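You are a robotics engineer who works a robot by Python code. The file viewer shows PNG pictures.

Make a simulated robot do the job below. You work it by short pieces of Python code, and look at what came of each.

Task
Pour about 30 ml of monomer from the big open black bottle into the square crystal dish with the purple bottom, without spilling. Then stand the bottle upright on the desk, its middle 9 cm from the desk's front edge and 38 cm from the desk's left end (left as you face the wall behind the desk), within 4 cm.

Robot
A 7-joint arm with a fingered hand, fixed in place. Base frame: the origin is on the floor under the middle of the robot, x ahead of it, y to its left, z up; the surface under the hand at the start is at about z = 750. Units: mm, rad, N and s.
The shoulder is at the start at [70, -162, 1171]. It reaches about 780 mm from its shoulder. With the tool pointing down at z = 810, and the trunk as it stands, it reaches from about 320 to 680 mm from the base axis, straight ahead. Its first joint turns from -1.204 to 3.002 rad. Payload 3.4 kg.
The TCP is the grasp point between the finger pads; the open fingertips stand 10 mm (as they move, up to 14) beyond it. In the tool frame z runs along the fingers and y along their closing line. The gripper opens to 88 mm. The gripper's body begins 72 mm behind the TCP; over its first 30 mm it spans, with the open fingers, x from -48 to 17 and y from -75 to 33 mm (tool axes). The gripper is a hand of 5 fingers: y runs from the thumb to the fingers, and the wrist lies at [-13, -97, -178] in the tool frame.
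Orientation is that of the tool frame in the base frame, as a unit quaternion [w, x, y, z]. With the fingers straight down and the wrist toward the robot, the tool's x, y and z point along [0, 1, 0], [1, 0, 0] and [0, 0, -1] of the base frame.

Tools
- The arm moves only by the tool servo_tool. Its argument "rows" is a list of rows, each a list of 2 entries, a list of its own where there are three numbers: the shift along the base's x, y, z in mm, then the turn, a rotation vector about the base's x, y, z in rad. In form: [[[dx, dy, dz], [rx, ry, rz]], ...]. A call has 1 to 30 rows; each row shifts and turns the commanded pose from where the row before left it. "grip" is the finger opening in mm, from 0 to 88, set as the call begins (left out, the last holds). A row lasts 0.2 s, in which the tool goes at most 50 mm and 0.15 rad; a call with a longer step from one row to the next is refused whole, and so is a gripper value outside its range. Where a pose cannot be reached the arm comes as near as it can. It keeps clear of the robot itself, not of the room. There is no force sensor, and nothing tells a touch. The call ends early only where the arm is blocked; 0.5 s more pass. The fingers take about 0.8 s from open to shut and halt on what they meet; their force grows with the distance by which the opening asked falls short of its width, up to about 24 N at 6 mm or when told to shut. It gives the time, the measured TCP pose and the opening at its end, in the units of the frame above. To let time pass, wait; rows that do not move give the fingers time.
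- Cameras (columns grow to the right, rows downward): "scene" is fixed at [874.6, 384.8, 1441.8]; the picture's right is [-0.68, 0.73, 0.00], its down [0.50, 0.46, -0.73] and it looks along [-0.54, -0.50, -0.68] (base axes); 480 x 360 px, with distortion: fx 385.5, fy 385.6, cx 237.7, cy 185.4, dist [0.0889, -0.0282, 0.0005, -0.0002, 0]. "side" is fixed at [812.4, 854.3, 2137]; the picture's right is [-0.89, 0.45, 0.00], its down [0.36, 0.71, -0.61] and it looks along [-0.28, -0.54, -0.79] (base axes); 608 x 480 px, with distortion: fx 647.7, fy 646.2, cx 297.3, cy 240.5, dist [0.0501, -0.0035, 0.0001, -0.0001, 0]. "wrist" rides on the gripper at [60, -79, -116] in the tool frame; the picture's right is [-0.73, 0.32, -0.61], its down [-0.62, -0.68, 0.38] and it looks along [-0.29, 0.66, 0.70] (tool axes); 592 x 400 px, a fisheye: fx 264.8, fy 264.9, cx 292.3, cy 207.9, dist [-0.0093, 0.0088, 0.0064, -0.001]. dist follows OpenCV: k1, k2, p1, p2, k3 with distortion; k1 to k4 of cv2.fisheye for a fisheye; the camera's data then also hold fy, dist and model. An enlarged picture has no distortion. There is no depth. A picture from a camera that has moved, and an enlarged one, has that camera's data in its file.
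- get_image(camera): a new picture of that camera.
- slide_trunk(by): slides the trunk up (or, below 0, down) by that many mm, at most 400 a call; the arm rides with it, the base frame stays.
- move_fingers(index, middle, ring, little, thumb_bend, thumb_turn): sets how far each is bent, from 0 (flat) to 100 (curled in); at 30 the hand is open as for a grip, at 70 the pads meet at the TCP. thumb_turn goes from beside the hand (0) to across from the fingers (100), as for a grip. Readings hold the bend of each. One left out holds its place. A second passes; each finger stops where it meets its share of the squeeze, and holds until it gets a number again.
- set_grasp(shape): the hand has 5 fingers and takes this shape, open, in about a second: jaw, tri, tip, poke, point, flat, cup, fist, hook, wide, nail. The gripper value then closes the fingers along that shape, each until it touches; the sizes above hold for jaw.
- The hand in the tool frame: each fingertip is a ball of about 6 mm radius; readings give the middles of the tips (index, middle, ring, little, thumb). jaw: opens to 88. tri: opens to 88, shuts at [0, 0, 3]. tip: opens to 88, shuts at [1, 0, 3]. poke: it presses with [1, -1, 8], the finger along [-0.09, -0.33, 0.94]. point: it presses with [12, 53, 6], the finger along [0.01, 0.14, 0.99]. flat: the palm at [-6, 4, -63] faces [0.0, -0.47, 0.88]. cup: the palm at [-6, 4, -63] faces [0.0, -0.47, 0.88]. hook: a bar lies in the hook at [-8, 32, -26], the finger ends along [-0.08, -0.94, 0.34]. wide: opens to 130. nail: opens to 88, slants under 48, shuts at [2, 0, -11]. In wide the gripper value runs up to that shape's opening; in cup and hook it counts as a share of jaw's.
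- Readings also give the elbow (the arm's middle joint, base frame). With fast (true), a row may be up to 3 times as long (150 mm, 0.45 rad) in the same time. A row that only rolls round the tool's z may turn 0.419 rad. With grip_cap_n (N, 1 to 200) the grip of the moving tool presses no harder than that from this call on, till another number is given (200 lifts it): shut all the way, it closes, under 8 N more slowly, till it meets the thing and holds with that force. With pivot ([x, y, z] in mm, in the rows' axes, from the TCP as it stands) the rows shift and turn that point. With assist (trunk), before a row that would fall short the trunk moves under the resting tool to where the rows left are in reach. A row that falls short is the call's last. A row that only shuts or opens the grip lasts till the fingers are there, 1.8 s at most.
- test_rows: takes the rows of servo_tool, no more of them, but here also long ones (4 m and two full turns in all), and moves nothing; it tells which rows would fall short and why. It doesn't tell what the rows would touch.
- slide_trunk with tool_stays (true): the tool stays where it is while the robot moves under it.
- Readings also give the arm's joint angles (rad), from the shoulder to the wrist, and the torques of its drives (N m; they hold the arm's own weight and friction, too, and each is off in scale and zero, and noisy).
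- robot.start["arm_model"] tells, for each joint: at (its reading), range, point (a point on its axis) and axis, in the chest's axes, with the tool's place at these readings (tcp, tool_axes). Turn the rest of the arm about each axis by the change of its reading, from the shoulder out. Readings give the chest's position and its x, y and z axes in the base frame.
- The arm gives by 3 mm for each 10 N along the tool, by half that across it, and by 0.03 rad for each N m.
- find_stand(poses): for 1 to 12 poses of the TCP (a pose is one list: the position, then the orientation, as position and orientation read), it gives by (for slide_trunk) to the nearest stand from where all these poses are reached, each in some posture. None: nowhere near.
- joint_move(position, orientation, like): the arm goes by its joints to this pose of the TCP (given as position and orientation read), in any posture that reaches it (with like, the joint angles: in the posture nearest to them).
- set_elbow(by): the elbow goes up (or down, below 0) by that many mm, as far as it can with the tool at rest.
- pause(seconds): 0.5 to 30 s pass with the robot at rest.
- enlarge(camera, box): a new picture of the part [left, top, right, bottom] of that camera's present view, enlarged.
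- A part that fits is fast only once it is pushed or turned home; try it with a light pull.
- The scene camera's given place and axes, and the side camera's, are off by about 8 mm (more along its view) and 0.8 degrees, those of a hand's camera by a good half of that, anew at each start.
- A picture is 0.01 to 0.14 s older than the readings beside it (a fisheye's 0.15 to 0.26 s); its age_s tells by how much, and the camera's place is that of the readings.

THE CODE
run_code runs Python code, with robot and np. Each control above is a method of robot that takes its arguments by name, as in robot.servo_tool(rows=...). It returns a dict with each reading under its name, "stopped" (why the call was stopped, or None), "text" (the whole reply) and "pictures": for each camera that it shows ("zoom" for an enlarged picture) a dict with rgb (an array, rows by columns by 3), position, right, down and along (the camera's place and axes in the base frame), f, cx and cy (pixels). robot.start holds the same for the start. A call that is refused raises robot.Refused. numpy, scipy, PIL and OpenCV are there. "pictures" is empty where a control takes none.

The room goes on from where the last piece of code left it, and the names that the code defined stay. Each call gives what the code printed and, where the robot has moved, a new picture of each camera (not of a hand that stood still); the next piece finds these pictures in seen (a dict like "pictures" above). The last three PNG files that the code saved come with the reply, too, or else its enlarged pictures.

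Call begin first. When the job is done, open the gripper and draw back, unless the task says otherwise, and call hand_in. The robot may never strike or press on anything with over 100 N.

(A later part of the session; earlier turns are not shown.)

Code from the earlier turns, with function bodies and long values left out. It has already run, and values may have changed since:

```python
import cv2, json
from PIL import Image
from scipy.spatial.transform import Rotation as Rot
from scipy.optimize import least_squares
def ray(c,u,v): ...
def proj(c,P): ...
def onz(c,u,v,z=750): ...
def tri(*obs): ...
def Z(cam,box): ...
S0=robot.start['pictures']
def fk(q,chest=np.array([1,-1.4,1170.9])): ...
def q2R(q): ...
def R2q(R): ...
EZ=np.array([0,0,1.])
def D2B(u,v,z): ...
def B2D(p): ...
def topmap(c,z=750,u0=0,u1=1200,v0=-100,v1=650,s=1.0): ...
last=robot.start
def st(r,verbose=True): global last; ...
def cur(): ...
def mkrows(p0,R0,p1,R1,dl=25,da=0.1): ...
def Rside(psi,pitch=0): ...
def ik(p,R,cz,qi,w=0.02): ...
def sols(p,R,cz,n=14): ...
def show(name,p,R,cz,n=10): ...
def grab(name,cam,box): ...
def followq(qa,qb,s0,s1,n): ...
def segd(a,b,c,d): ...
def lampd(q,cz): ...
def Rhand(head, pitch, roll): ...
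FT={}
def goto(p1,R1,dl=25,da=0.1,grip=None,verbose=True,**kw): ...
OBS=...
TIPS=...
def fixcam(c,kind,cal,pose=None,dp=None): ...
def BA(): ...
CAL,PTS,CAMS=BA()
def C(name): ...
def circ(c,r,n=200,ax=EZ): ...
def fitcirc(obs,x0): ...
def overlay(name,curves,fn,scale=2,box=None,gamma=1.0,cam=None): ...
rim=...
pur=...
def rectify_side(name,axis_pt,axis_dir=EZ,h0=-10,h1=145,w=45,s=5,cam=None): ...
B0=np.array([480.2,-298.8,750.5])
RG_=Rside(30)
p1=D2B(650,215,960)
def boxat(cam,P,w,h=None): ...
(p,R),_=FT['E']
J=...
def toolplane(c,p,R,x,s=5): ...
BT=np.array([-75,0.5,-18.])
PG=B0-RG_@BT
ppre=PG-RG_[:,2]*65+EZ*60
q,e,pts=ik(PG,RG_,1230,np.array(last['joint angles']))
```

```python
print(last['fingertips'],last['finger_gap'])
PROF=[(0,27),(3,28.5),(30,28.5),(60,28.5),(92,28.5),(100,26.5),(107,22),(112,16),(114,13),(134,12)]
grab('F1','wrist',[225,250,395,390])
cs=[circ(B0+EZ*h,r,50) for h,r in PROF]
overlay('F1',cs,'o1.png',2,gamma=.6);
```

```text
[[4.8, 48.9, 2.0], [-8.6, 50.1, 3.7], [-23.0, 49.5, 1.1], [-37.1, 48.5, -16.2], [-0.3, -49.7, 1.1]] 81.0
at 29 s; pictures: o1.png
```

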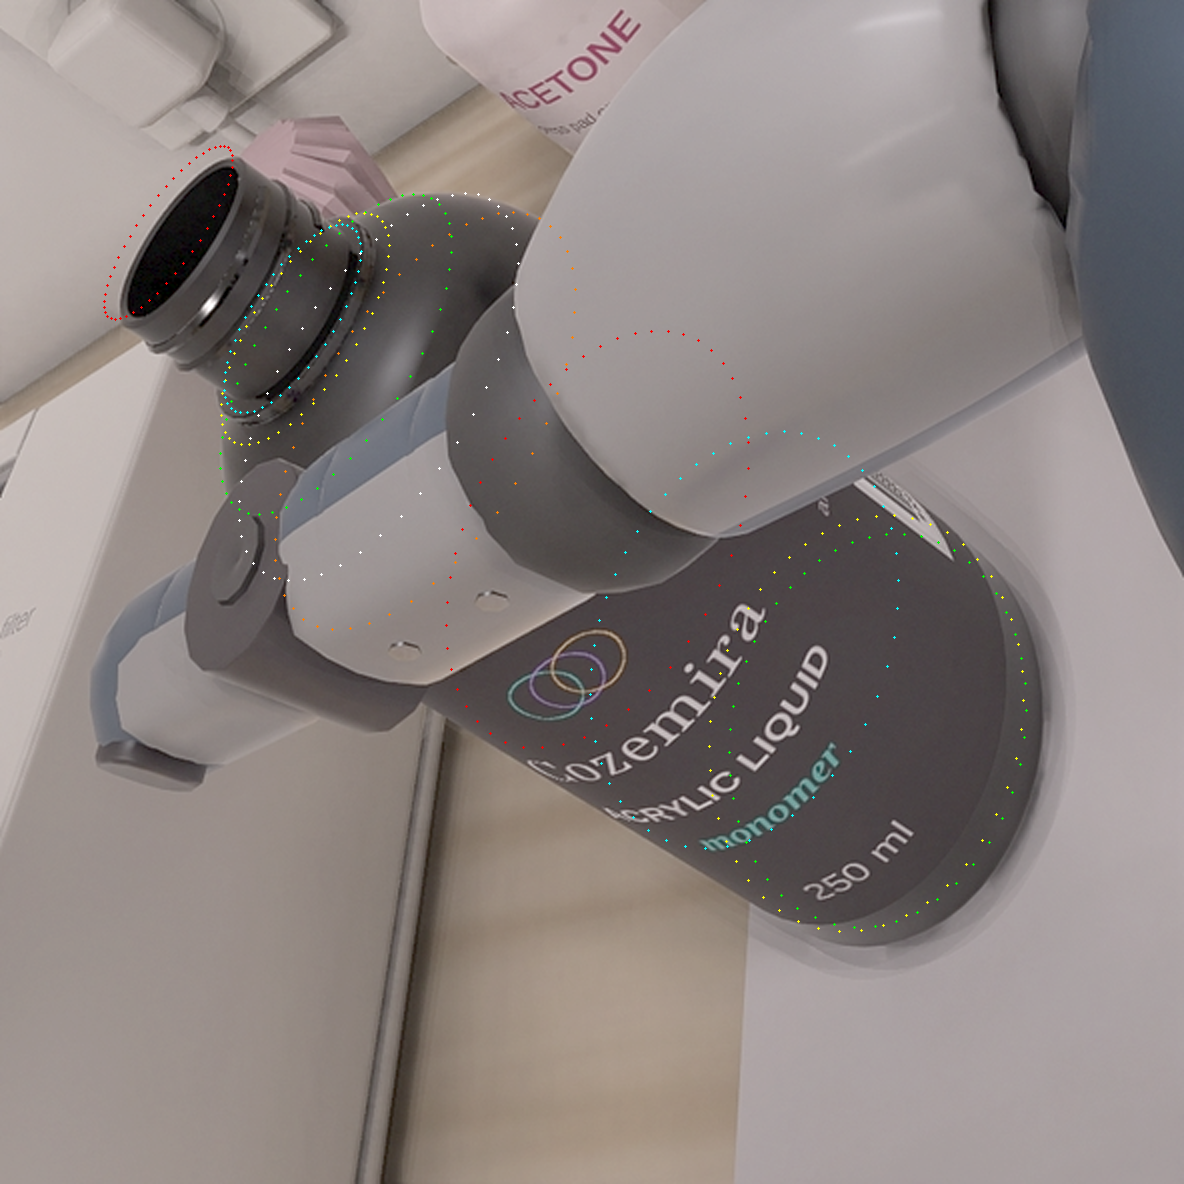

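```python
OBS['mouth']['F1']=(91,121)
TIPS+= [('E',4,'E1',(252,232)),('E',4,'E2',(282,327)),('E',0,'E1',(126,207)),('E',0,'E2',(159,260))]
CAL,PTS,CAMS=BA()
B0[:2]=PTS['mouth'][:2]+np.array([.4,-.4]);PG=B0-RG_@BT
goto(PG-RG_[:,2]*30+EZ*15,RG_,dl=10);
p,R=cur()
grab('G1','scene',boxat('scene',p+R@[0,-30,-60],140));grab('G2','side',boxat('side',p+R@[0,-30,-60],140));
```

```text
lid1 D4 [-2.4 -0.7]
tip C 4 C1 [-2.9 -3.7]
tip C 0 C1 [ 2.3 -2. ]
tip C 4 C2 [-1.  -1.8]
tip C 0 C2 [ 1.1 -1.6]
tip D 4 D4 [-2.7  0.1]
tip D 0 D4 [-1.  2.]
tip D 4 D5 [-3.6  1.4]
tip D 0 D5 [-2.8  2. ]
tip E 4 E1 [ 2.2 -0.2]
tip E 4 E2 [1.8 0.3]
tip E 0 E1 [3.1 1.7]
tip E 0 E2 [0.5 1.2]
scene [ 2.  -5.9  0.8] [-0.76  0.49 -0.13]
side [-1.3 -3.1  1.7] [-0.27  0.27 -0.56]
wrist [ 3.  -2.3  2.8] [ 0.06  0.65 -0.27]
A [ 0.5 -0.6  0.3] [-0.06 -0.07 -0.03]
B [ 0.5 -0.2  0. ] [-0.02 -0.05  0.03]
D [-1.4  0.5 -0.5] [0.01 0.06 0.02]
F [ 0.1 -0.   0.2] [ 0.   -0.01 -0.  ]
Z [0.2 0.1 0.1] [ 0.02 -0.02 -0.01]
io [ 503.2 -146.5  838. ] [486.7 225.4 838. ]
mouth [ 479.  -297.8  883.3] [610.8 315.2 883.3]
FL [690.  369.1 749.4] [ -9.9  -7.1 749.4]
bit [668.3 272.8 775.6] [ 73.5  45.6 775.6]
mat [ 542.5 -339.9  749.1] [595.7 389.9 749.1]
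dcFR [ 453.  -134.8  834.4] [513.9 181.6 834.4]
dcFL [619.8  35.  835.2] [275.9 179.5 835.2]
lid1 [ 257.6 -443.7  756. ] [870.5 261.9 756. ]
lid2 [ 258.  -378.9  755.5] [824.4 216.4 755.5]
fileL [551.1 203.6 753. ] [205.2  11.6 753. ]
fileR [429.2  73.4 751.8] [383.5  17.6 751.8]
t 32.5 stopped None pos [469.0, -304.3, 840.2] desk [622.5 312.8 840.2] gap 81.0 
  q [-0.209, 0.55, -0.218, 1.421, 1.054, 0.504, 1.1] elbow(desk) [935.  23. 965.] chest z 1231.4
  err [ 0.2 -0.5 -0.3] [-0.06  0.23 -0.34] lamp 263
at 33 s; pictures: scene, wrist, side, 055_zoom.png, 056_zoom.png
```

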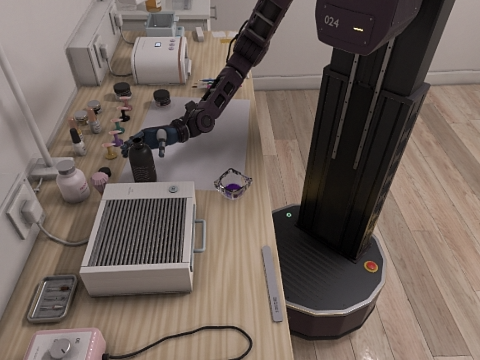

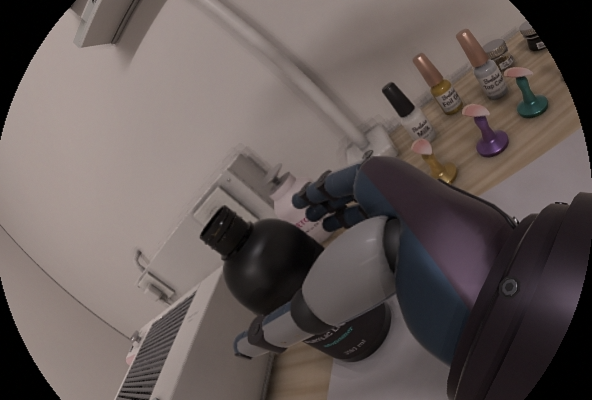

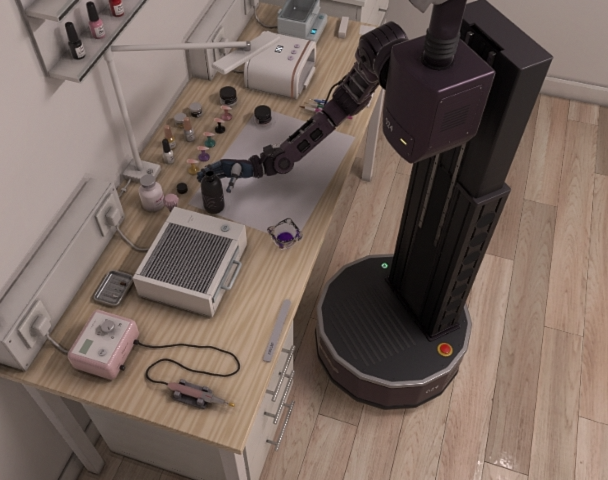

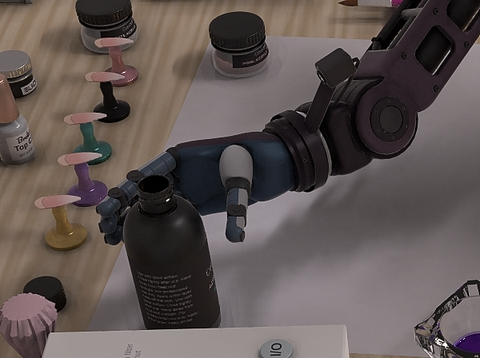

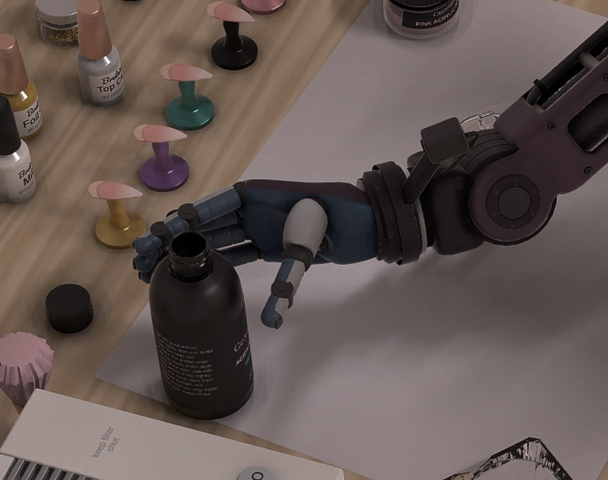

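```python
goto(PG+EZ*1,RG_,dl=8);
p,R=cur()
grab('H1','scene',boxat('scene',p+R@[0,-30,-60],140));grab('H2','side',boxat('side',p+R@[0,-30,-60],140));
grab('H3','wrist',[175,130,395,350])
cs=[circ(B0+EZ*h,r,50) for h,r in PROF]
overlay('H3',cs,'o1.png',2,gamma=.6);overlay('H2',cs,'o2.png',2,gamma=.6);
```

```text
t 36.4 stopped None pos [494.2, -288.2, 826.5] desk [593.3 319.2 826.5] gap 81.0 
  q [-0.094, 0.511, -0.29, 1.295, 1.012, 0.525, 1.133] elbow(desk) [904.  33. 958.] chest z 1231.4
  err [-0.5  0.6  0. ] [-0.04  0.16  0.16] lamp 263
at 37 s; pictures: scene, wrist, side, o1.png, o2.png
```

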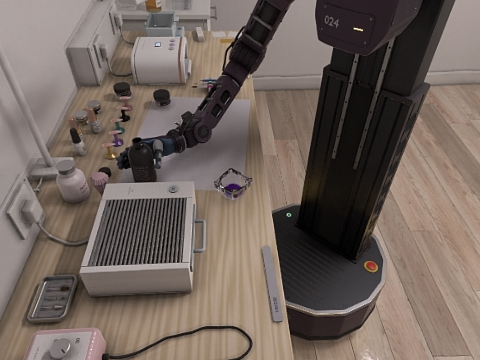

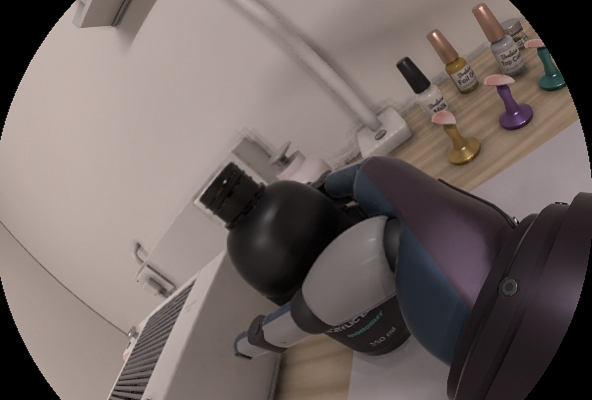

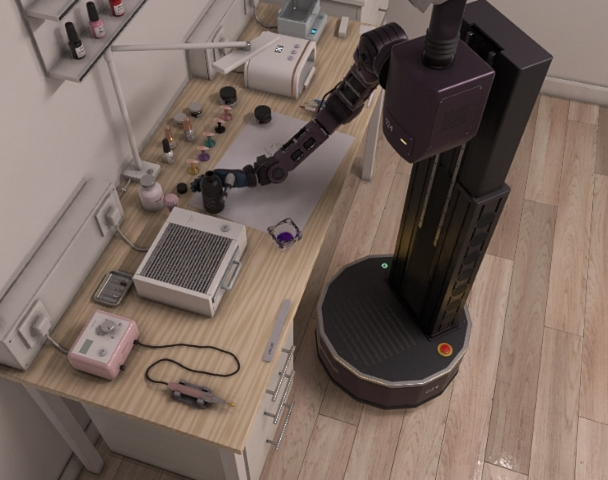

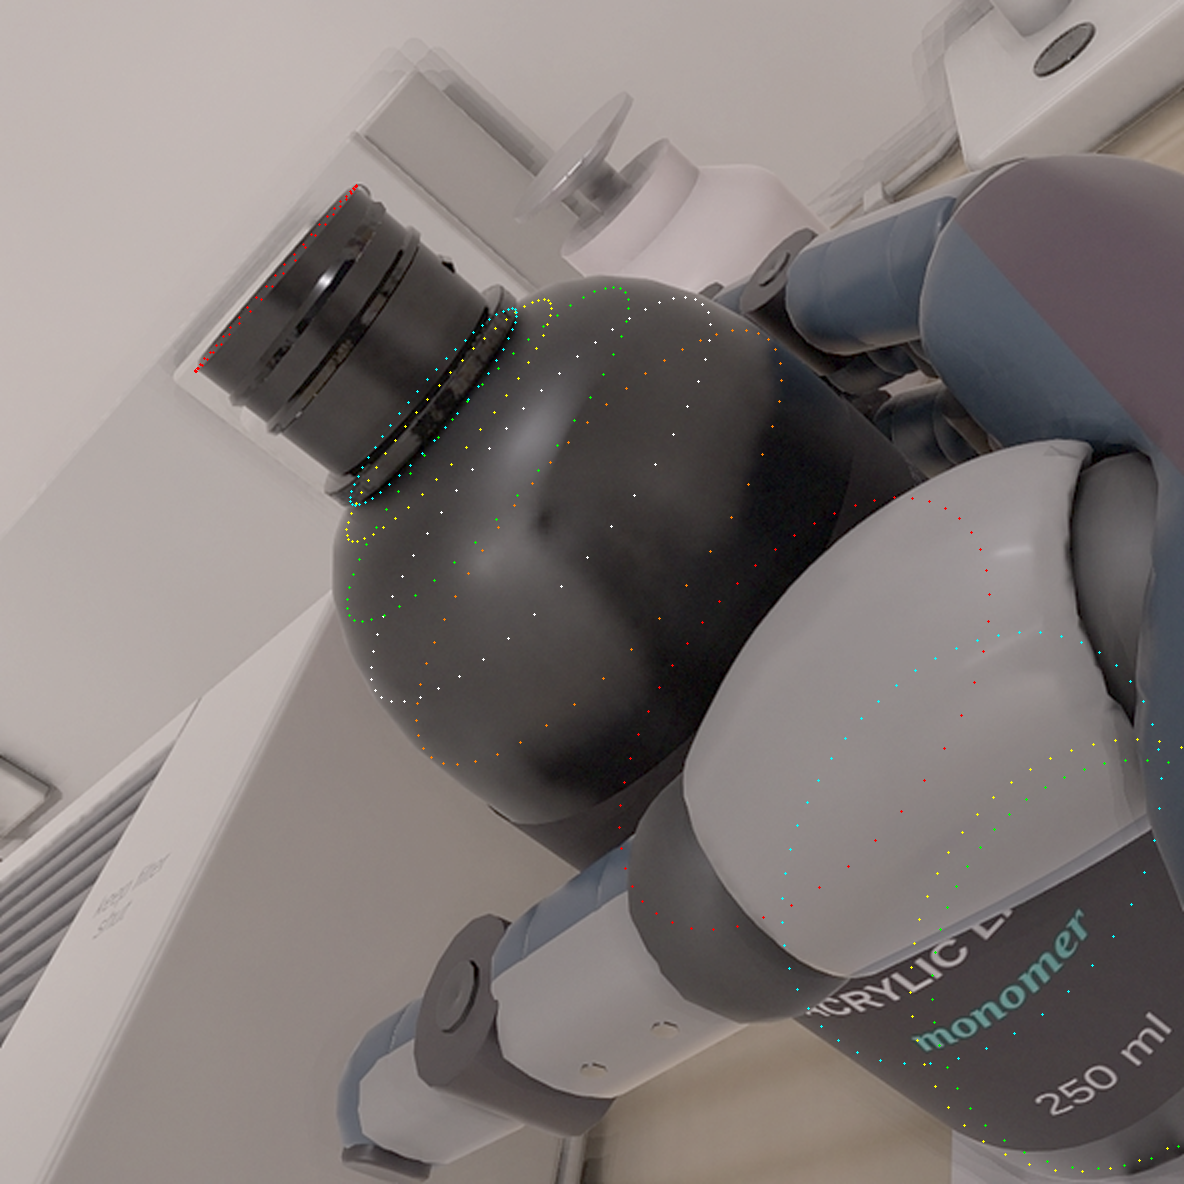

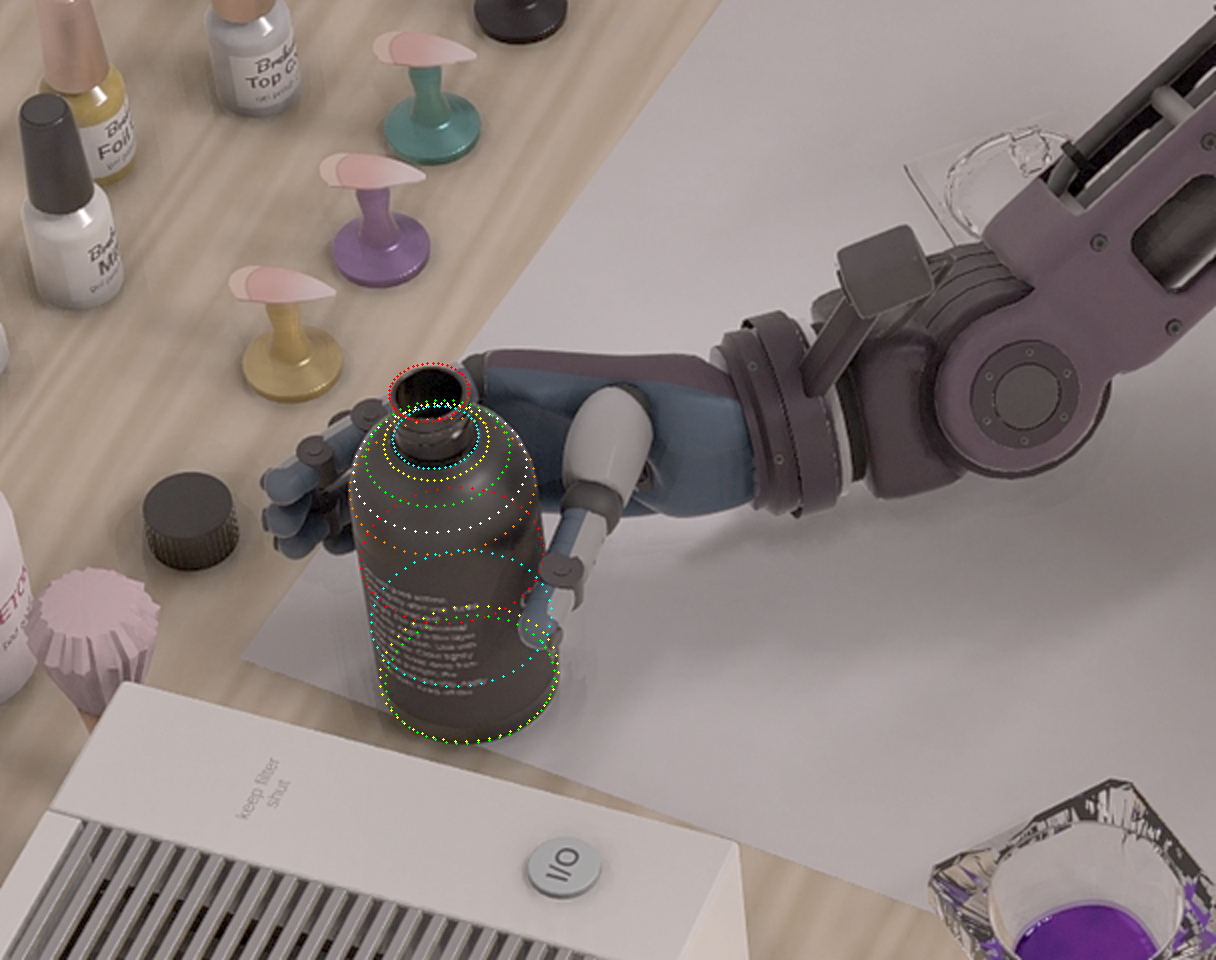

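```python
ZR=[[0,0,0],[0,0,0]]
print('tq0',last['joint torques'])
st(robot.servo_tool(rows=[ZR]*2,grip=68));print(last['fingertips'])
st(robot.servo_tool(rows=[ZR],grip=0,grip_cap_n=6));print(last['fingertips'],last['bend'])
st(robot.servo_tool(rows=[ZR]*4,grip=0,grip_cap_n=20));print(last['fingertips'],last['bend'])
print(last['text'])
p,R=cur()
grab('I2','side',boxat('side',p+R@[0,-30,-60],140));
grab('I3','wrist',[175,130,395,350])
overlay('I3',cs,'o1.png',2,gamma=.6);overlay('I2',cs,'o2.png',2,gamma=.6);
```

```text
tq0 [2.62, 4.27, 4.16, 2.51, -0.18, 0.41, -0.11]
t 39.9 stopped None pos [494.1, -288.3, 826.5] desk [593.4 319.2 826.5] gap 67.3 
  q [-0.096, 0.511, -0.29, 1.297, 1.012, 0.525, 1.133] elbow(desk) [904.  33. 958.] chest z 1231.4
[[4.3, 40.0, 3.6], [-8.3, 39.4, 3.2], [-22.9, 40.4, 0.7], [-36.7, 40.3, -12.7], [0.6, -41.0, 1.9]]
t 41.1 stopped None pos [494.1, -287.8, 826.1] desk [593.1 318.8 826.1] gap 46.1 
  q [-0.094, 0.51, -0.291, 1.295, 1.011, 0.527, 1.133] elbow(desk) [901.  30. 957.] chest z 1231.4
[[3.9, 25.1, 3.4], [-9.4, 25.9, 3.0], [-23.4, 27.9, -0.2], [-34.4, 36.3, -11.0], [-0.1, -34.6, 2.3]] [53.0, 52.0, 50.0, 44.0, 45.0, 99.0]
t 42.2 stopped None pos [494.3, -287.9, 826.4] desk [593.  319.  826.4] gap 38.3 
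  q [-0.094, 0.51, -0.291, 1.295, 1.011, 0.527, 1.131] elbow(desk) [902.  34. 960.] chest z 1231.4
[[4.6, 21.6, 2.9], [-9.6, 21.5, 3.1], [-22.9, 24.2, -0.6], [-35.6, 32.6, -9.8], [1.4, -30.1, 1.4]] [56.0, 57.0, 54.0, 46.0, 50.0, 99.0]
time: 42.2
position: [494.3, -287.9, 826.4]
orientation: [-0.184, 0.683, 0.184, 0.682]
finger_gap: 38.3
shape: jaw
bend: [56.0, 57.0, 54.0, 46.0, 50.0, 99.0]
fingertips: [[4.6, 21.6, 2.9], [-9.6, 21.5, 3.1], [-22.9, 24.2, -0.6], [-35.6, 32.6, -9.8], [1.4, -30.1, 1.4]]
joint angles: [-0.094, 0.51, -0.291, 1.295, 1.011, 0.527, 1.131]
joint torques: [2.75, 4.49, 3.34, 2.23, -0.19, 0.31, 0.0]
elbow: [74.2, -305.5, 960.4]
joints allow a turn about the tool's z of: [2.618, -0.873]
trunk travel left (down, up): [-718.0, 222.0]
chest position: [0.6, -1.5, 1231.4]
chest axes: [[1.0, 0.0, 0.0], [0.0, 1.0, 0.0018], [0.0, -0.0018, 1.0]]
at 42 s; pictures: scene, wrist, side, o1.png, o2.png
```

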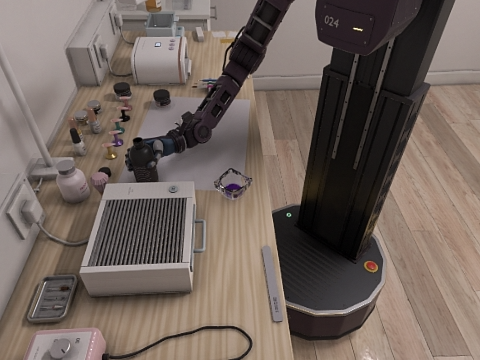

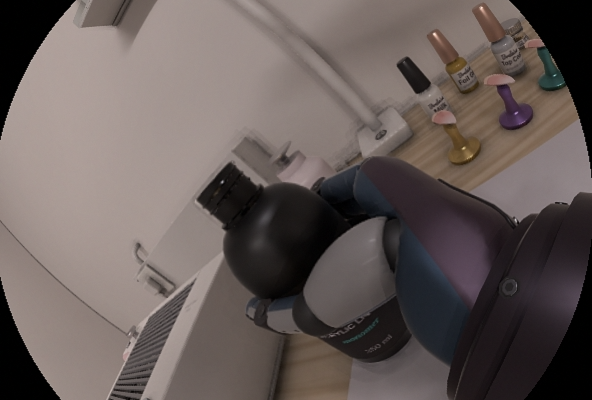

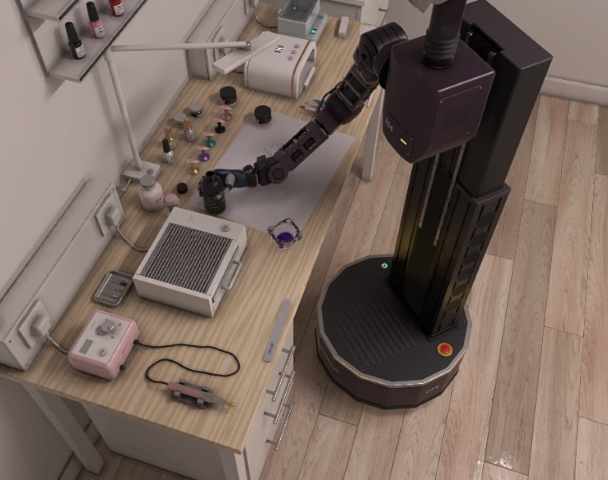

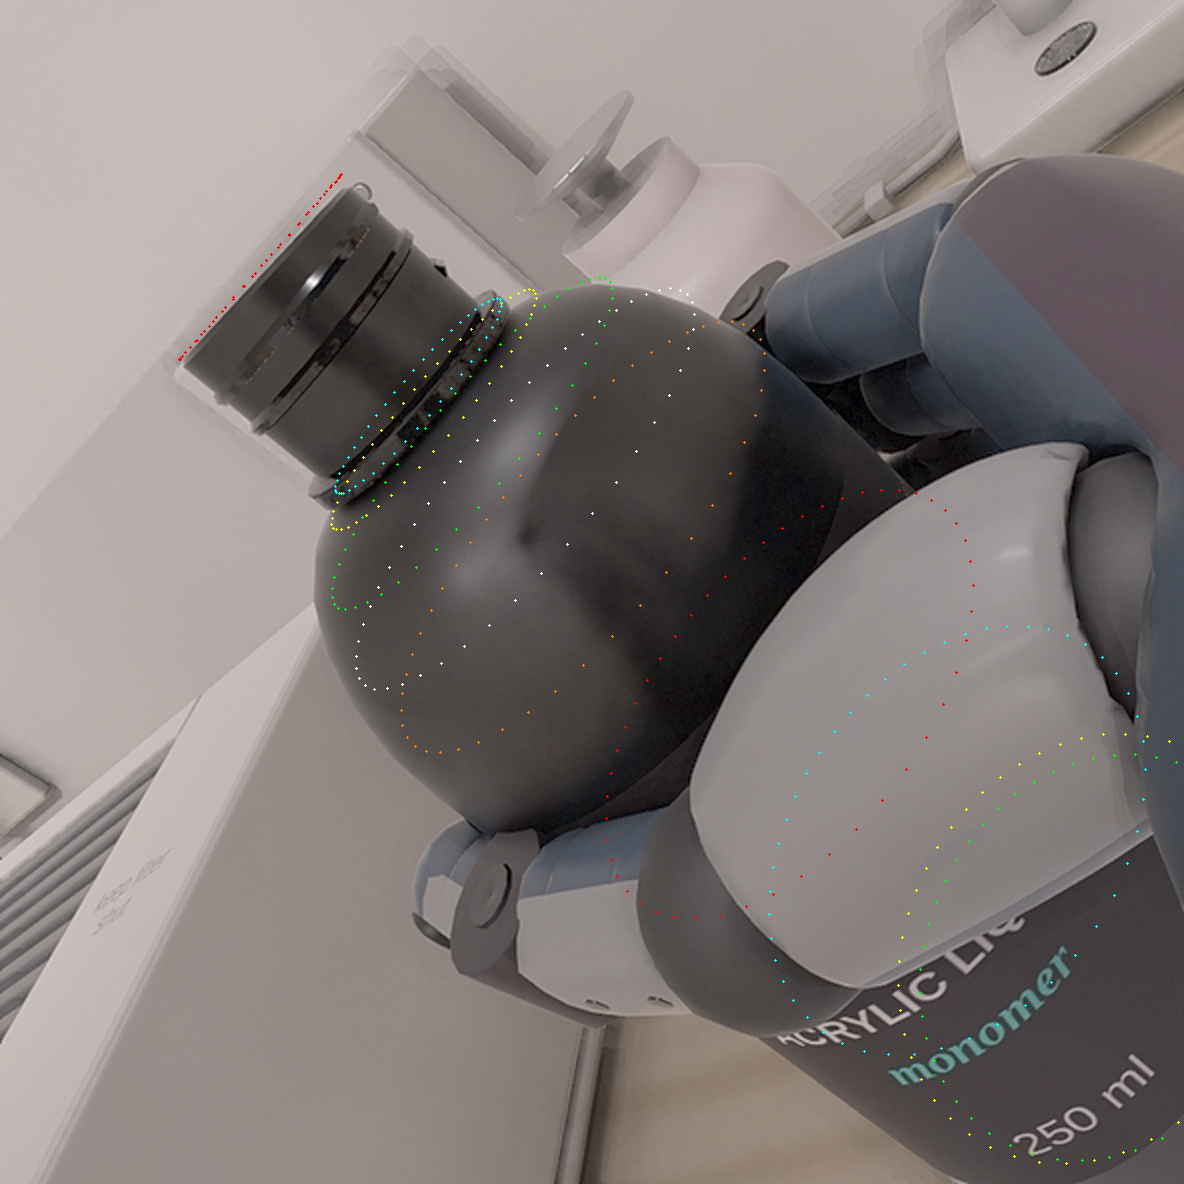

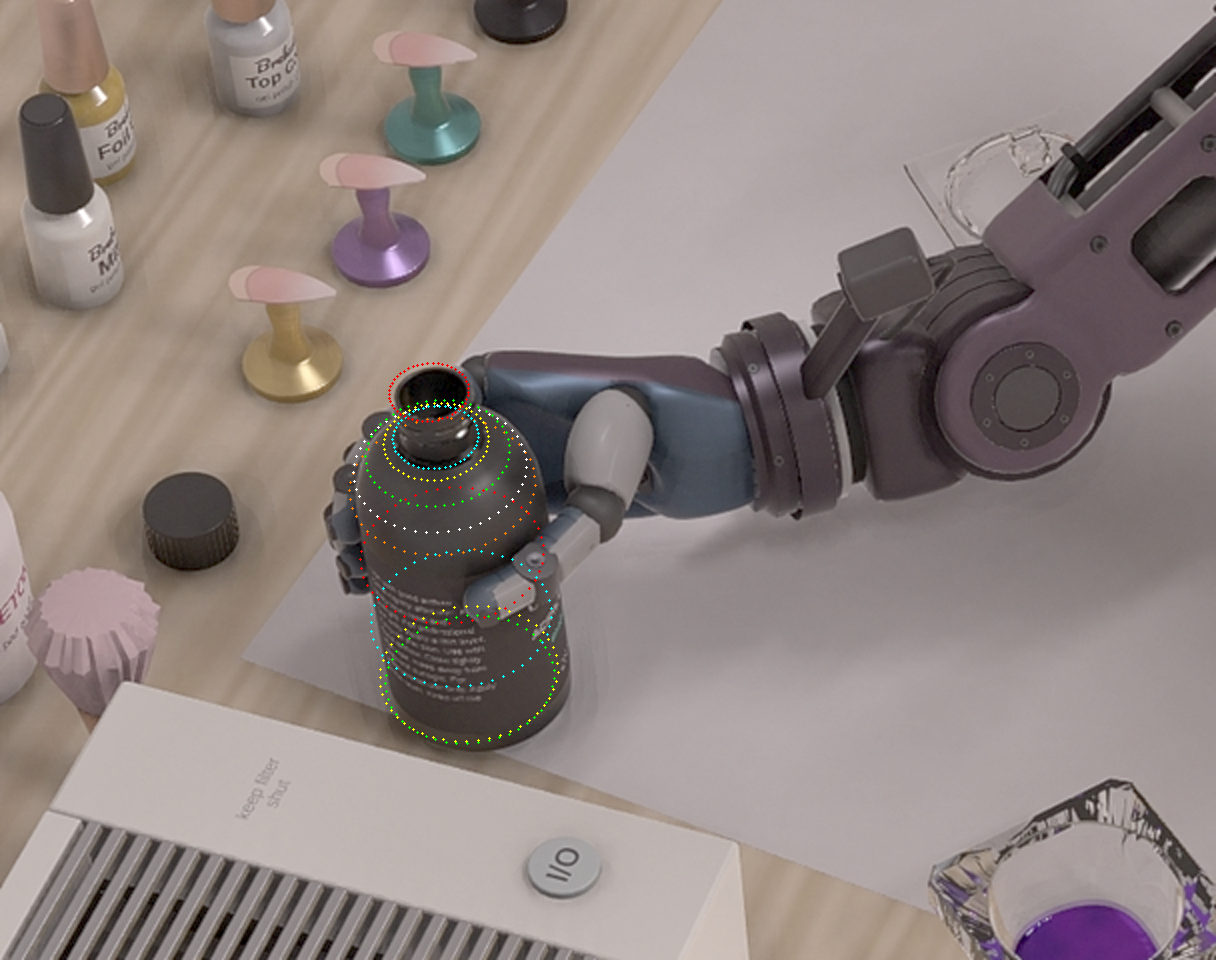

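```python
GRASP=cur()
p,R=cur()
goto(p+EZ*15,R,dl=4);goto(p+EZ*60,R,dl=10)
print(last['fingertips'],last['joint torques'])
p,R=cur()
grab('J1','scene',boxat('scene',p+R@[-5,0,-18],100));grab('J2','side',boxat('side',p+R@[-5,0,-18],102));
grab('J3','wrist',[175,130,405,360]);
```

```text
t 43.3 stopped None pos [495.4, -287.4, 840.4] desk [591.8 319.5 840.4] gap 37.4 
  q [-0.129, 0.504, -0.234, 1.381, 1.045, 0.464, 1.07] elbow(desk) [911.  28. 959.] chest z 1231.4
  err [ 1.1  0.5 -1. ] [ 0.06  0.1  -0.1 ] lamp 266
t 44.7 stopped None pos [492.8, -288.6, 887.9] desk [594.5 318.5 887.9] gap 37.3 
  q [-0.209, 0.447, -0.042, 1.599, 1.14, 0.267, 0.878] elbow(desk) [919.   1. 953.] chest z 1231.4
  err [-1.5 -0.7  1.5] [-0.19 -0.22 -0.08] lamp 281
[[4.6, 21.6, 2.9], [-9.6, 20.3, 3.0], [-22.9, 24.2, -0.6], [-35.2, 34.6, -10.2], [-0.9, -29.4, 2.0]] [2.5, 4.34, 4.19, 3.27, -0.29, 0.64, 0.05]
at 45 s; pictures: scene, wrist, side, 074_zoom.png, 075_zoom.png, 076_zoom.png
```

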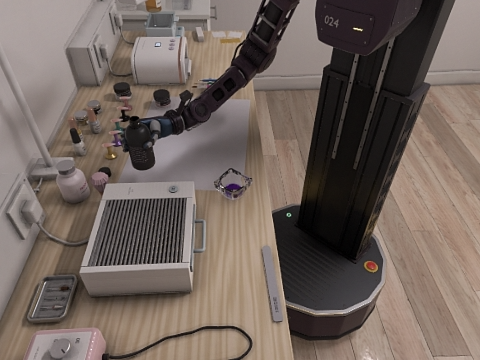

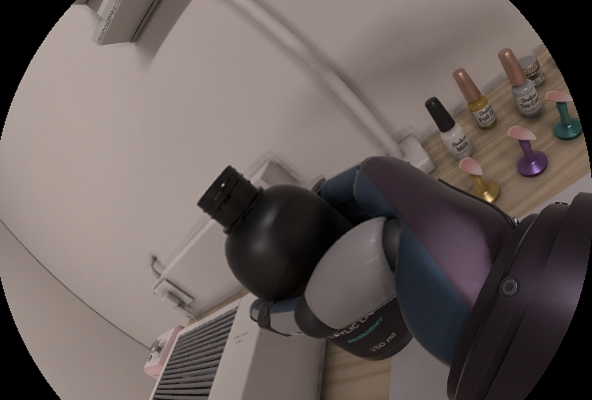

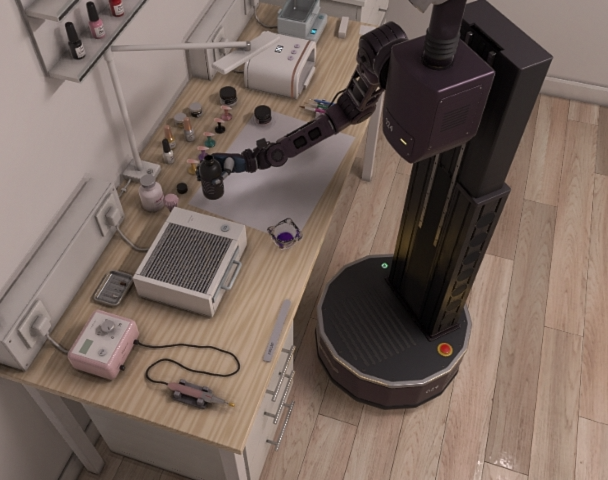

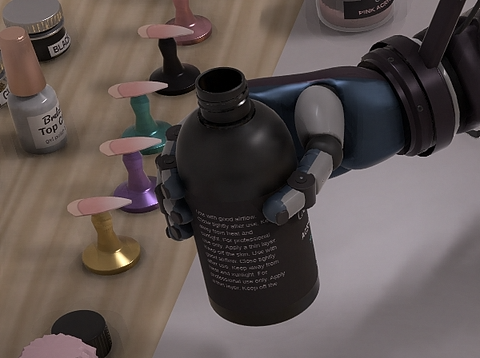

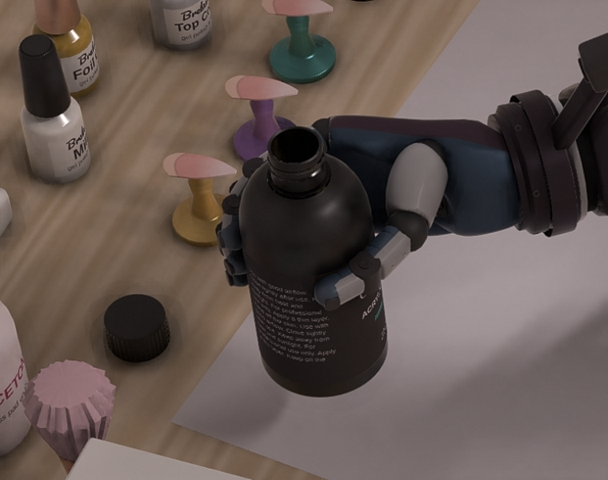

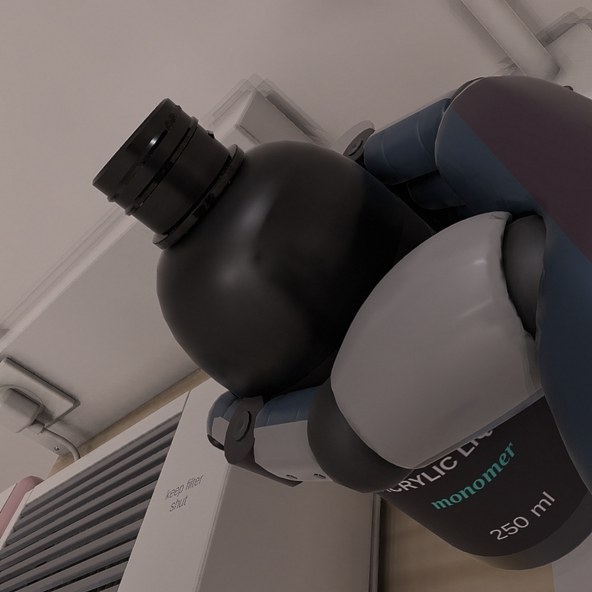

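```python
POLY=np.array([(0,0),(26.5,0),(28,1.5),(28.5,4),(28.5,92),(28.1,96.5),(26.8,101),(24.6,105.2),(21.5,108.8),(17.5,111.6),(13.8,113),(13.8,115),(11.8,115),(11.8,133.3),(0,133.3)],float)
def sdf(r,h):
    P=np.stack([r,h],-1)[...,None,:];a=POLY[:-1];b=POLY[1:]
    t=np.clip(((P-a)*(b-a)).sum(-1)/((b-a)**2).sum(-1),0,1);d=np.linalg.norm(P-(a+t[...,None]*(b-a)),axis=-1).min(-1)
    rr=np.interp(h,POLY[1:-1,1]+np.arange(len(POLY)-2)*1e-6,POLY[1:-1,0]);ins=(h>0)&(h<POLY[-1,1])&(r<rr)
    return np.where(ins,-d,d)
def sil(c,uv,b,a):
    o,d=ray(c,*uv);t0=(b+a*67-o)@d;t=t0+np.arange(-80,80,.25);P=o+t[:,None]*d-b;h=P@a;r=np.linalg.norm(P-h[:,None]*a,axis=1)
    return sdf(r,h).min()
def fitbottle(edges,mouths,pose,x0=None):
    p,R=pose
    def un(x): 
        a=np.array([1,x[3],x[4]]);a/=np.linalg.norm(a);return x[:3]-a*133.3,a
    cams={k:C(k) for k in list(edges)+list(mouths)}
    def f(x):
        bt,at=un(x);b=p+R@bt;a=R@at;r=[]
        for k in edges: r+=[sil(cams[k],uv,b,a) for uv in edges[k]]
        for k,uv in mouths.items():
            o,d=ray(cams[k],*uv);m=b+a*133.3-o;r+=list(m-d*(m@d))
        return np.array(r)
    s=least_squares(f,x0 if x0 is not None else np.array([58,0,-18,0,0.]),x_scale=[1,1,1,.01,.01],diff_step=None)
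    return un(s.x),s.x,s.fun.round(1)
edges={'J3':[(93,183),(167,98),(130,139),(157,285),(285,141),(200,370),(400,202),(430,230),(400,510),(450,543),(520,570),(570,552)],
       'J1':[(208,295),(201,258),(319,275),(311,225),(262,326),(177,165)],
       'J2':[(258,345),(252,300),(387,340),(382,300),(325,397),(240,210)]}
(BT,AT),xb,res=fitbottle(edges,{'J1':(221,80),'J2':(295,145)},cur());print(BT,AT,xb,res)
def bcurves(pose=None):
    p,R=pose or cur();return [circ(p+R@(BT+AT*h),r,50,R@AT) for r,h in POLY[[2,4,6,8,10,13]]]
overlay('J3',bcurves(),'o1.png',2,gamma=.6);overlay('J1',bcurves(),'o2.png',3,[150,50,350,340],gamma=.6)
# retained volume against tilt
g=np.arange(-28,28.1,.5);hh=np.arange(2,133.3,.5);Xg,Yg,Hg=np.meshgrid(g,g,hh,indexing='ij')
rin=np.interp(Hg,[2,4,92,96.5,101,105.2,108.8,111.6,113,134],[25.5,27.3,27.3,26.9,25.6,23.3,20,15,10,10]);m=np.hypot(Xg,Yg)<rin
Xi,Hi=Xg[m],Hg[m];print('capacity',len(Xi)*.125/1000)
def Vret(th,head=0):
    th=np.radians(th);return ((Hi-133.3)*np.cos(th)-(Xi-10)*np.sin(th)<head).sum()*.125/1000
print([(t,round(Vret(t))) for t in range(30,96,3)])
```

```text
[-77.526  -2.605 -18.105] [ 1.     0.01  -0.004] [ 55.765  -1.235 -18.658   0.01   -0.004] [ 0.5  0.7  0.6  0.   0.2  0.3  0.7  0.8  0.2 -0.3  0.2  0.5  0.7 -0.2  0.2  0.9  0.5  0.6  0.8  0.2  0.2  0.2  0.5 -0.4 -0.1 -0.2  0.4 -0.3 -0.3
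  0.4]
capacity 254.215875
[(30, 252), (33, 252), (36, 252), (39, 252), (42, 251), (45, 250), (48, 248), (51, 246), (54, 243), (57, 239), (60, 235), (63, 229), (66, 222), (69, 213), (72, 200), (75, 183), (78, 161), (81, 137), (84, 113), (87, 89), (90, 68), (93, 45)]
at 45 s; pictures: o1.png, o2.png
```

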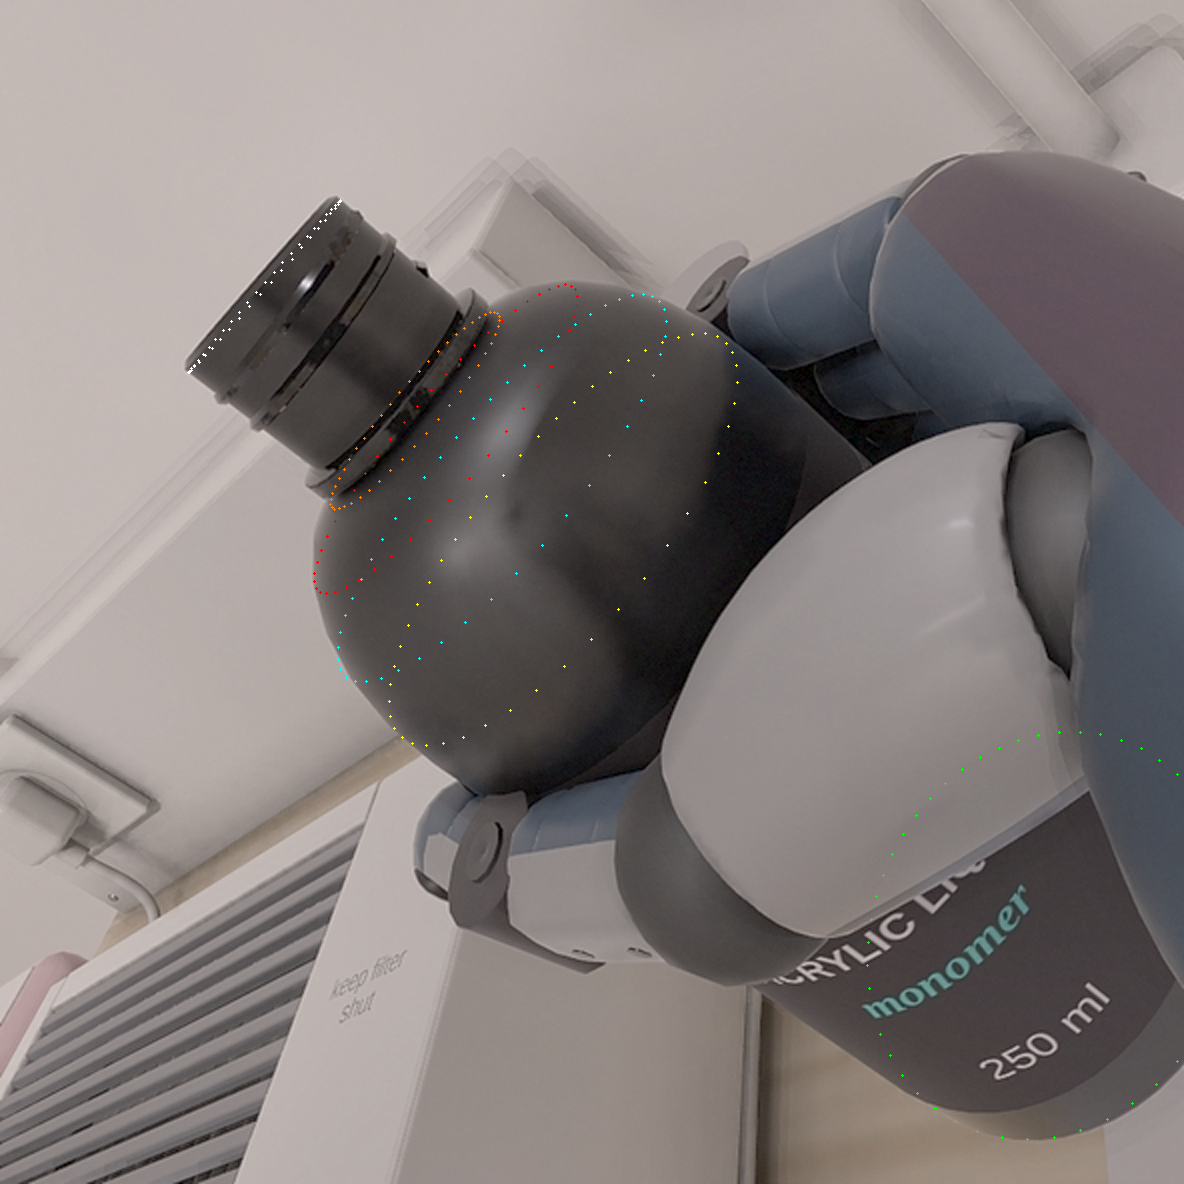

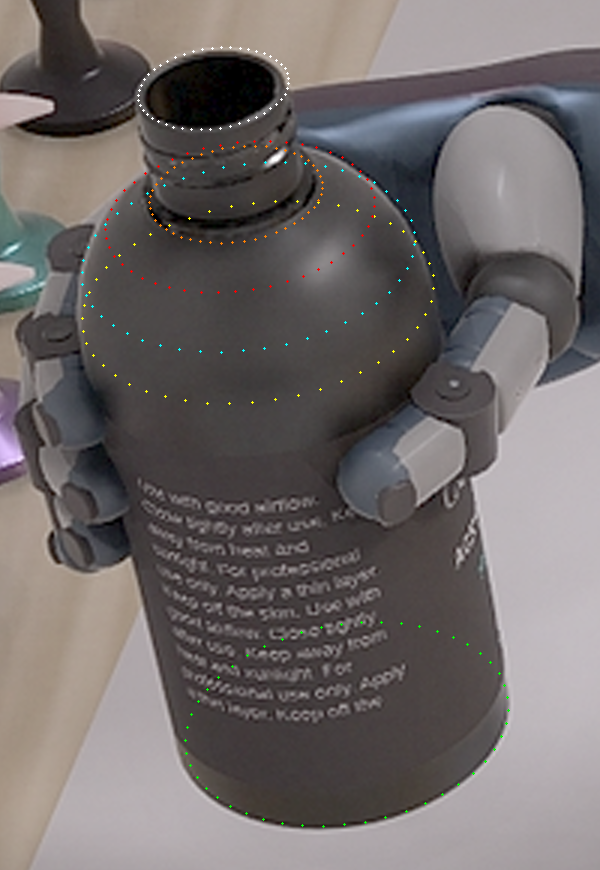

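```python
POLY[2:10,0]+=0.5
RIM,e=fitcirc(rim,[360,-100,795,29]);PUR,e2=fitcirc(pur,[360,-100,765,22]);print(RIM,PUR)
DC=np.array([RIM[0],RIM[1],792.])
for uv in [(250,146),(287,127),(538,185),(548,213),(4,532),(8,577)]: print((onz(C('D1'),*uv,791)-DC).round(1))
MT=BT+AT*133.3
def pourR(th,head=90,beta=12):
    d=np.array([np.cos(np.radians(head)),np.sin(np.radians(head)),0])
    R=Rside(head-90+beta+37)
    a=R@AT;c=np.cross(a,EZ);R=Rot.from_rotvec(c).as_matrix()@R   # make bottle truly upright
    return Rot.from_rotvec(np.cross(EZ,d)*np.radians(th)).as_matrix()@R,d
def lipoff(R,d):
    a=R@AT;dn=d-a*(a@d) if abs(a@d)<.5 else -EZ+a*(a@EZ);dn/=np.linalg.norm(dn)
    return R@MT+dn*11.8
gx=np.arange(-39,39.1,2);GX,GY=np.meshgrid(gx,gx);mk=np.hypot(GX,GY)>28
DPTS=np.vstack([np.stack([GX[mk],GY[mk],np.full(mk.sum(),zz)],1) for zz in (0,-8)])+DC
THUMB=[([0,-30,2],7.5),([0,-34,-5],8.5),([0,-38,-14],10),([0,-38,-28],9),([0,-36,-43],11),([2,-30,-58],15),([4,-22,-72],15),([4.6,21.6,3],7.5),([-9.6,21,3],7.5)]
def clear(p,R):
    T=(DPTS-p)@R;P=T-BT;h=P@AT;r=np.linalg.norm(P-h[:,None]*AT,axis=1)
    return sdf(r,h).min(),min((np.linalg.norm(T-np.array(c),axis=1)-rr).min() for c,rr in THUMB)
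def pourpose(th,s,z,head=90,beta=12,lat=0):
    R,d=pourR(th,head,beta);L=DC-d*s+EZ*z+np.cross(EZ,d)*lat
    return L-lipoff(R,d),R
for s in (8,12,16):
    out=[]
    for th in (40,50,60,65,70,75,80,85,90):
        for z in range(90,5,-1):
            if min(clear(*pourpose(th,s,z)))<6: break
        out.append((th,z+1))
    print(s,out)
q=np.array(last['joint angles'])
for beta in (5,15):
  q=np.array(last['joint angles'])
  for th,z in ((0,150),(20,110),(40,70),(60,45),(75,30),(90,22)):
    p,R=pourpose(th,12 if th>30 else 40,z,beta=beta);q,e,pts=ik(p,R,1231,q,0.03);print(beta,th,q.round(2),round(e,1),B2D(p).round(),B2D(pts[5]).round(),B2D(pts[3]).round())
```

```text
[355.308 -99.932 791.5    30.379] [354.877 -99.785 761.66   22.651]
[27.2 40.3 -1. ]
[32.9 35.6 -1. ]
[ 39.6 -27.5  -1. ]
[ 35. -33.  -1.]
[-35.9  34.2  -1. ]
[-40.4  28.7  -1. ]
8 [(40, 74), (50, 67), (60, 59), (65, 53), (70, 36), (75, 33), (80, 29), (85, 25), (90, 22)]
12 [(40, 71), (50, 67), (60, 56), (65, 39), (70, 35), (75, 31), (80, 27), (85, 23), (90, 20)]
16 [(40, 71), (50, 66), (60, 40), (65, 36), (70, 32), (75, 28), (80, 24), (85, 21), (90, 17)]
5 0 [-0.55  0.38 -0.25  1.93  1.    0.39  0.79] 0.0 [577. 127. 886.] [749.  21. 873.] [970. -84. 970.]
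5 20 [-0.54  0.4  -0.22  1.83  0.87  0.4   0.62] 0.0 [590. 141. 850.] [764.  36. 854.] [971. -76. 970.]
5 40 [-0.52  0.3  -0.19  1.78  0.71  0.36  0.36] 0.0 [582. 133. 820.] [753.  25. 840.] [951. -98. 960.]
5 60 [-0.54  0.23 -0.11  1.79  0.56  0.29  0.13] 0.0 [591. 141. 810.] [755.  27. 844.] [ 944. -115.  959.]
5 75 [-0.55  0.17 -0.05  1.83  0.43  0.24 -0.05] 0.0 [595. 145. 808.] [751.  23. 851.] [ 935. -131.  957.]
5 90 [-0.57  0.09 -0.01  1.88  0.29  0.18 -0.22] 0.0 [596. 146. 815.] [744.  16. 862.] [ 923. -151.  957.]
15 0 [-0.49  0.6  -0.36  1.9   0.96  0.43  0.97] 0.1 [576. 124. 886.] [765.  50. 873.] [989. -23. 988.]
15 20 [-0.51  0.57 -0.28  1.85  0.86  0.34  0.75] 0.0 [590. 138. 849.] [778.  63. 865.] [990. -31. 987.]
15 40 [-0.53  0.39 -0.18  1.84  0.68  0.17  0.48] 0.1 [582. 130. 818.] [763.  48. 860.] [968. -75. 969.]
15 60 [-0.55  0.26 -0.06  1.9   0.47  0.02  0.26] 0.1 [591. 139. 808.] [759.  44. 871.] [ 953. -108.  962.]
15 75 [-0.56  0.16 -0.    1.95  0.3  -0.06  0.1 ] 0.0 [596. 143. 806.] [750.  35. 881.] [ 936. -133.  958.]
15 90 [-0.57  0.05  0.03  2.01  0.11 -0.13 -0.06] 0.0 [597. 145. 812.] [738.  23. 893.] [ 916. -159.  956.]
at 45 s; pictures: none, as the robot has not moved
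```

```python
HEAD,BETA=87,8
def PP(th,s,z,lat=0): return pourpose(th,s,z,HEAD,BETA,lat)
p1,R1=PP(0,60,155);print(B2D(p1))
goto(p1,R1,dl=12,da=.04)
print(last['fingertips'])
K3=grab('K3','wrist',[175,130,405,360])
overlay('K3',bcurves(),'o1.png',1,gamma=.6);
```

```text
[593.4   138.665 891.173]
t 48.2 stopped None pos [366.5, -160.7, 892.6] desk [593.4 138.7 892.6] gap 36.4 
  q [-0.571, 0.429, -0.216, 1.944, 0.997, 0.394, 0.845] elbow(desk) [983. -77. 980.] chest z 1232.5
  err [ 0.  -0.1  1.4] [ 0.41 -0.2  -0.05] lamp 315
[[4.6, 21.6, 2.9], [-9.0, 20.3, 2.9], [-22.9, 24.2, -0.6], [-35.5, 30.9, -9.1], [0.5, -28.4, 2.0]]
at 48 s; pictures: scene, wrist, side, o1.png
```

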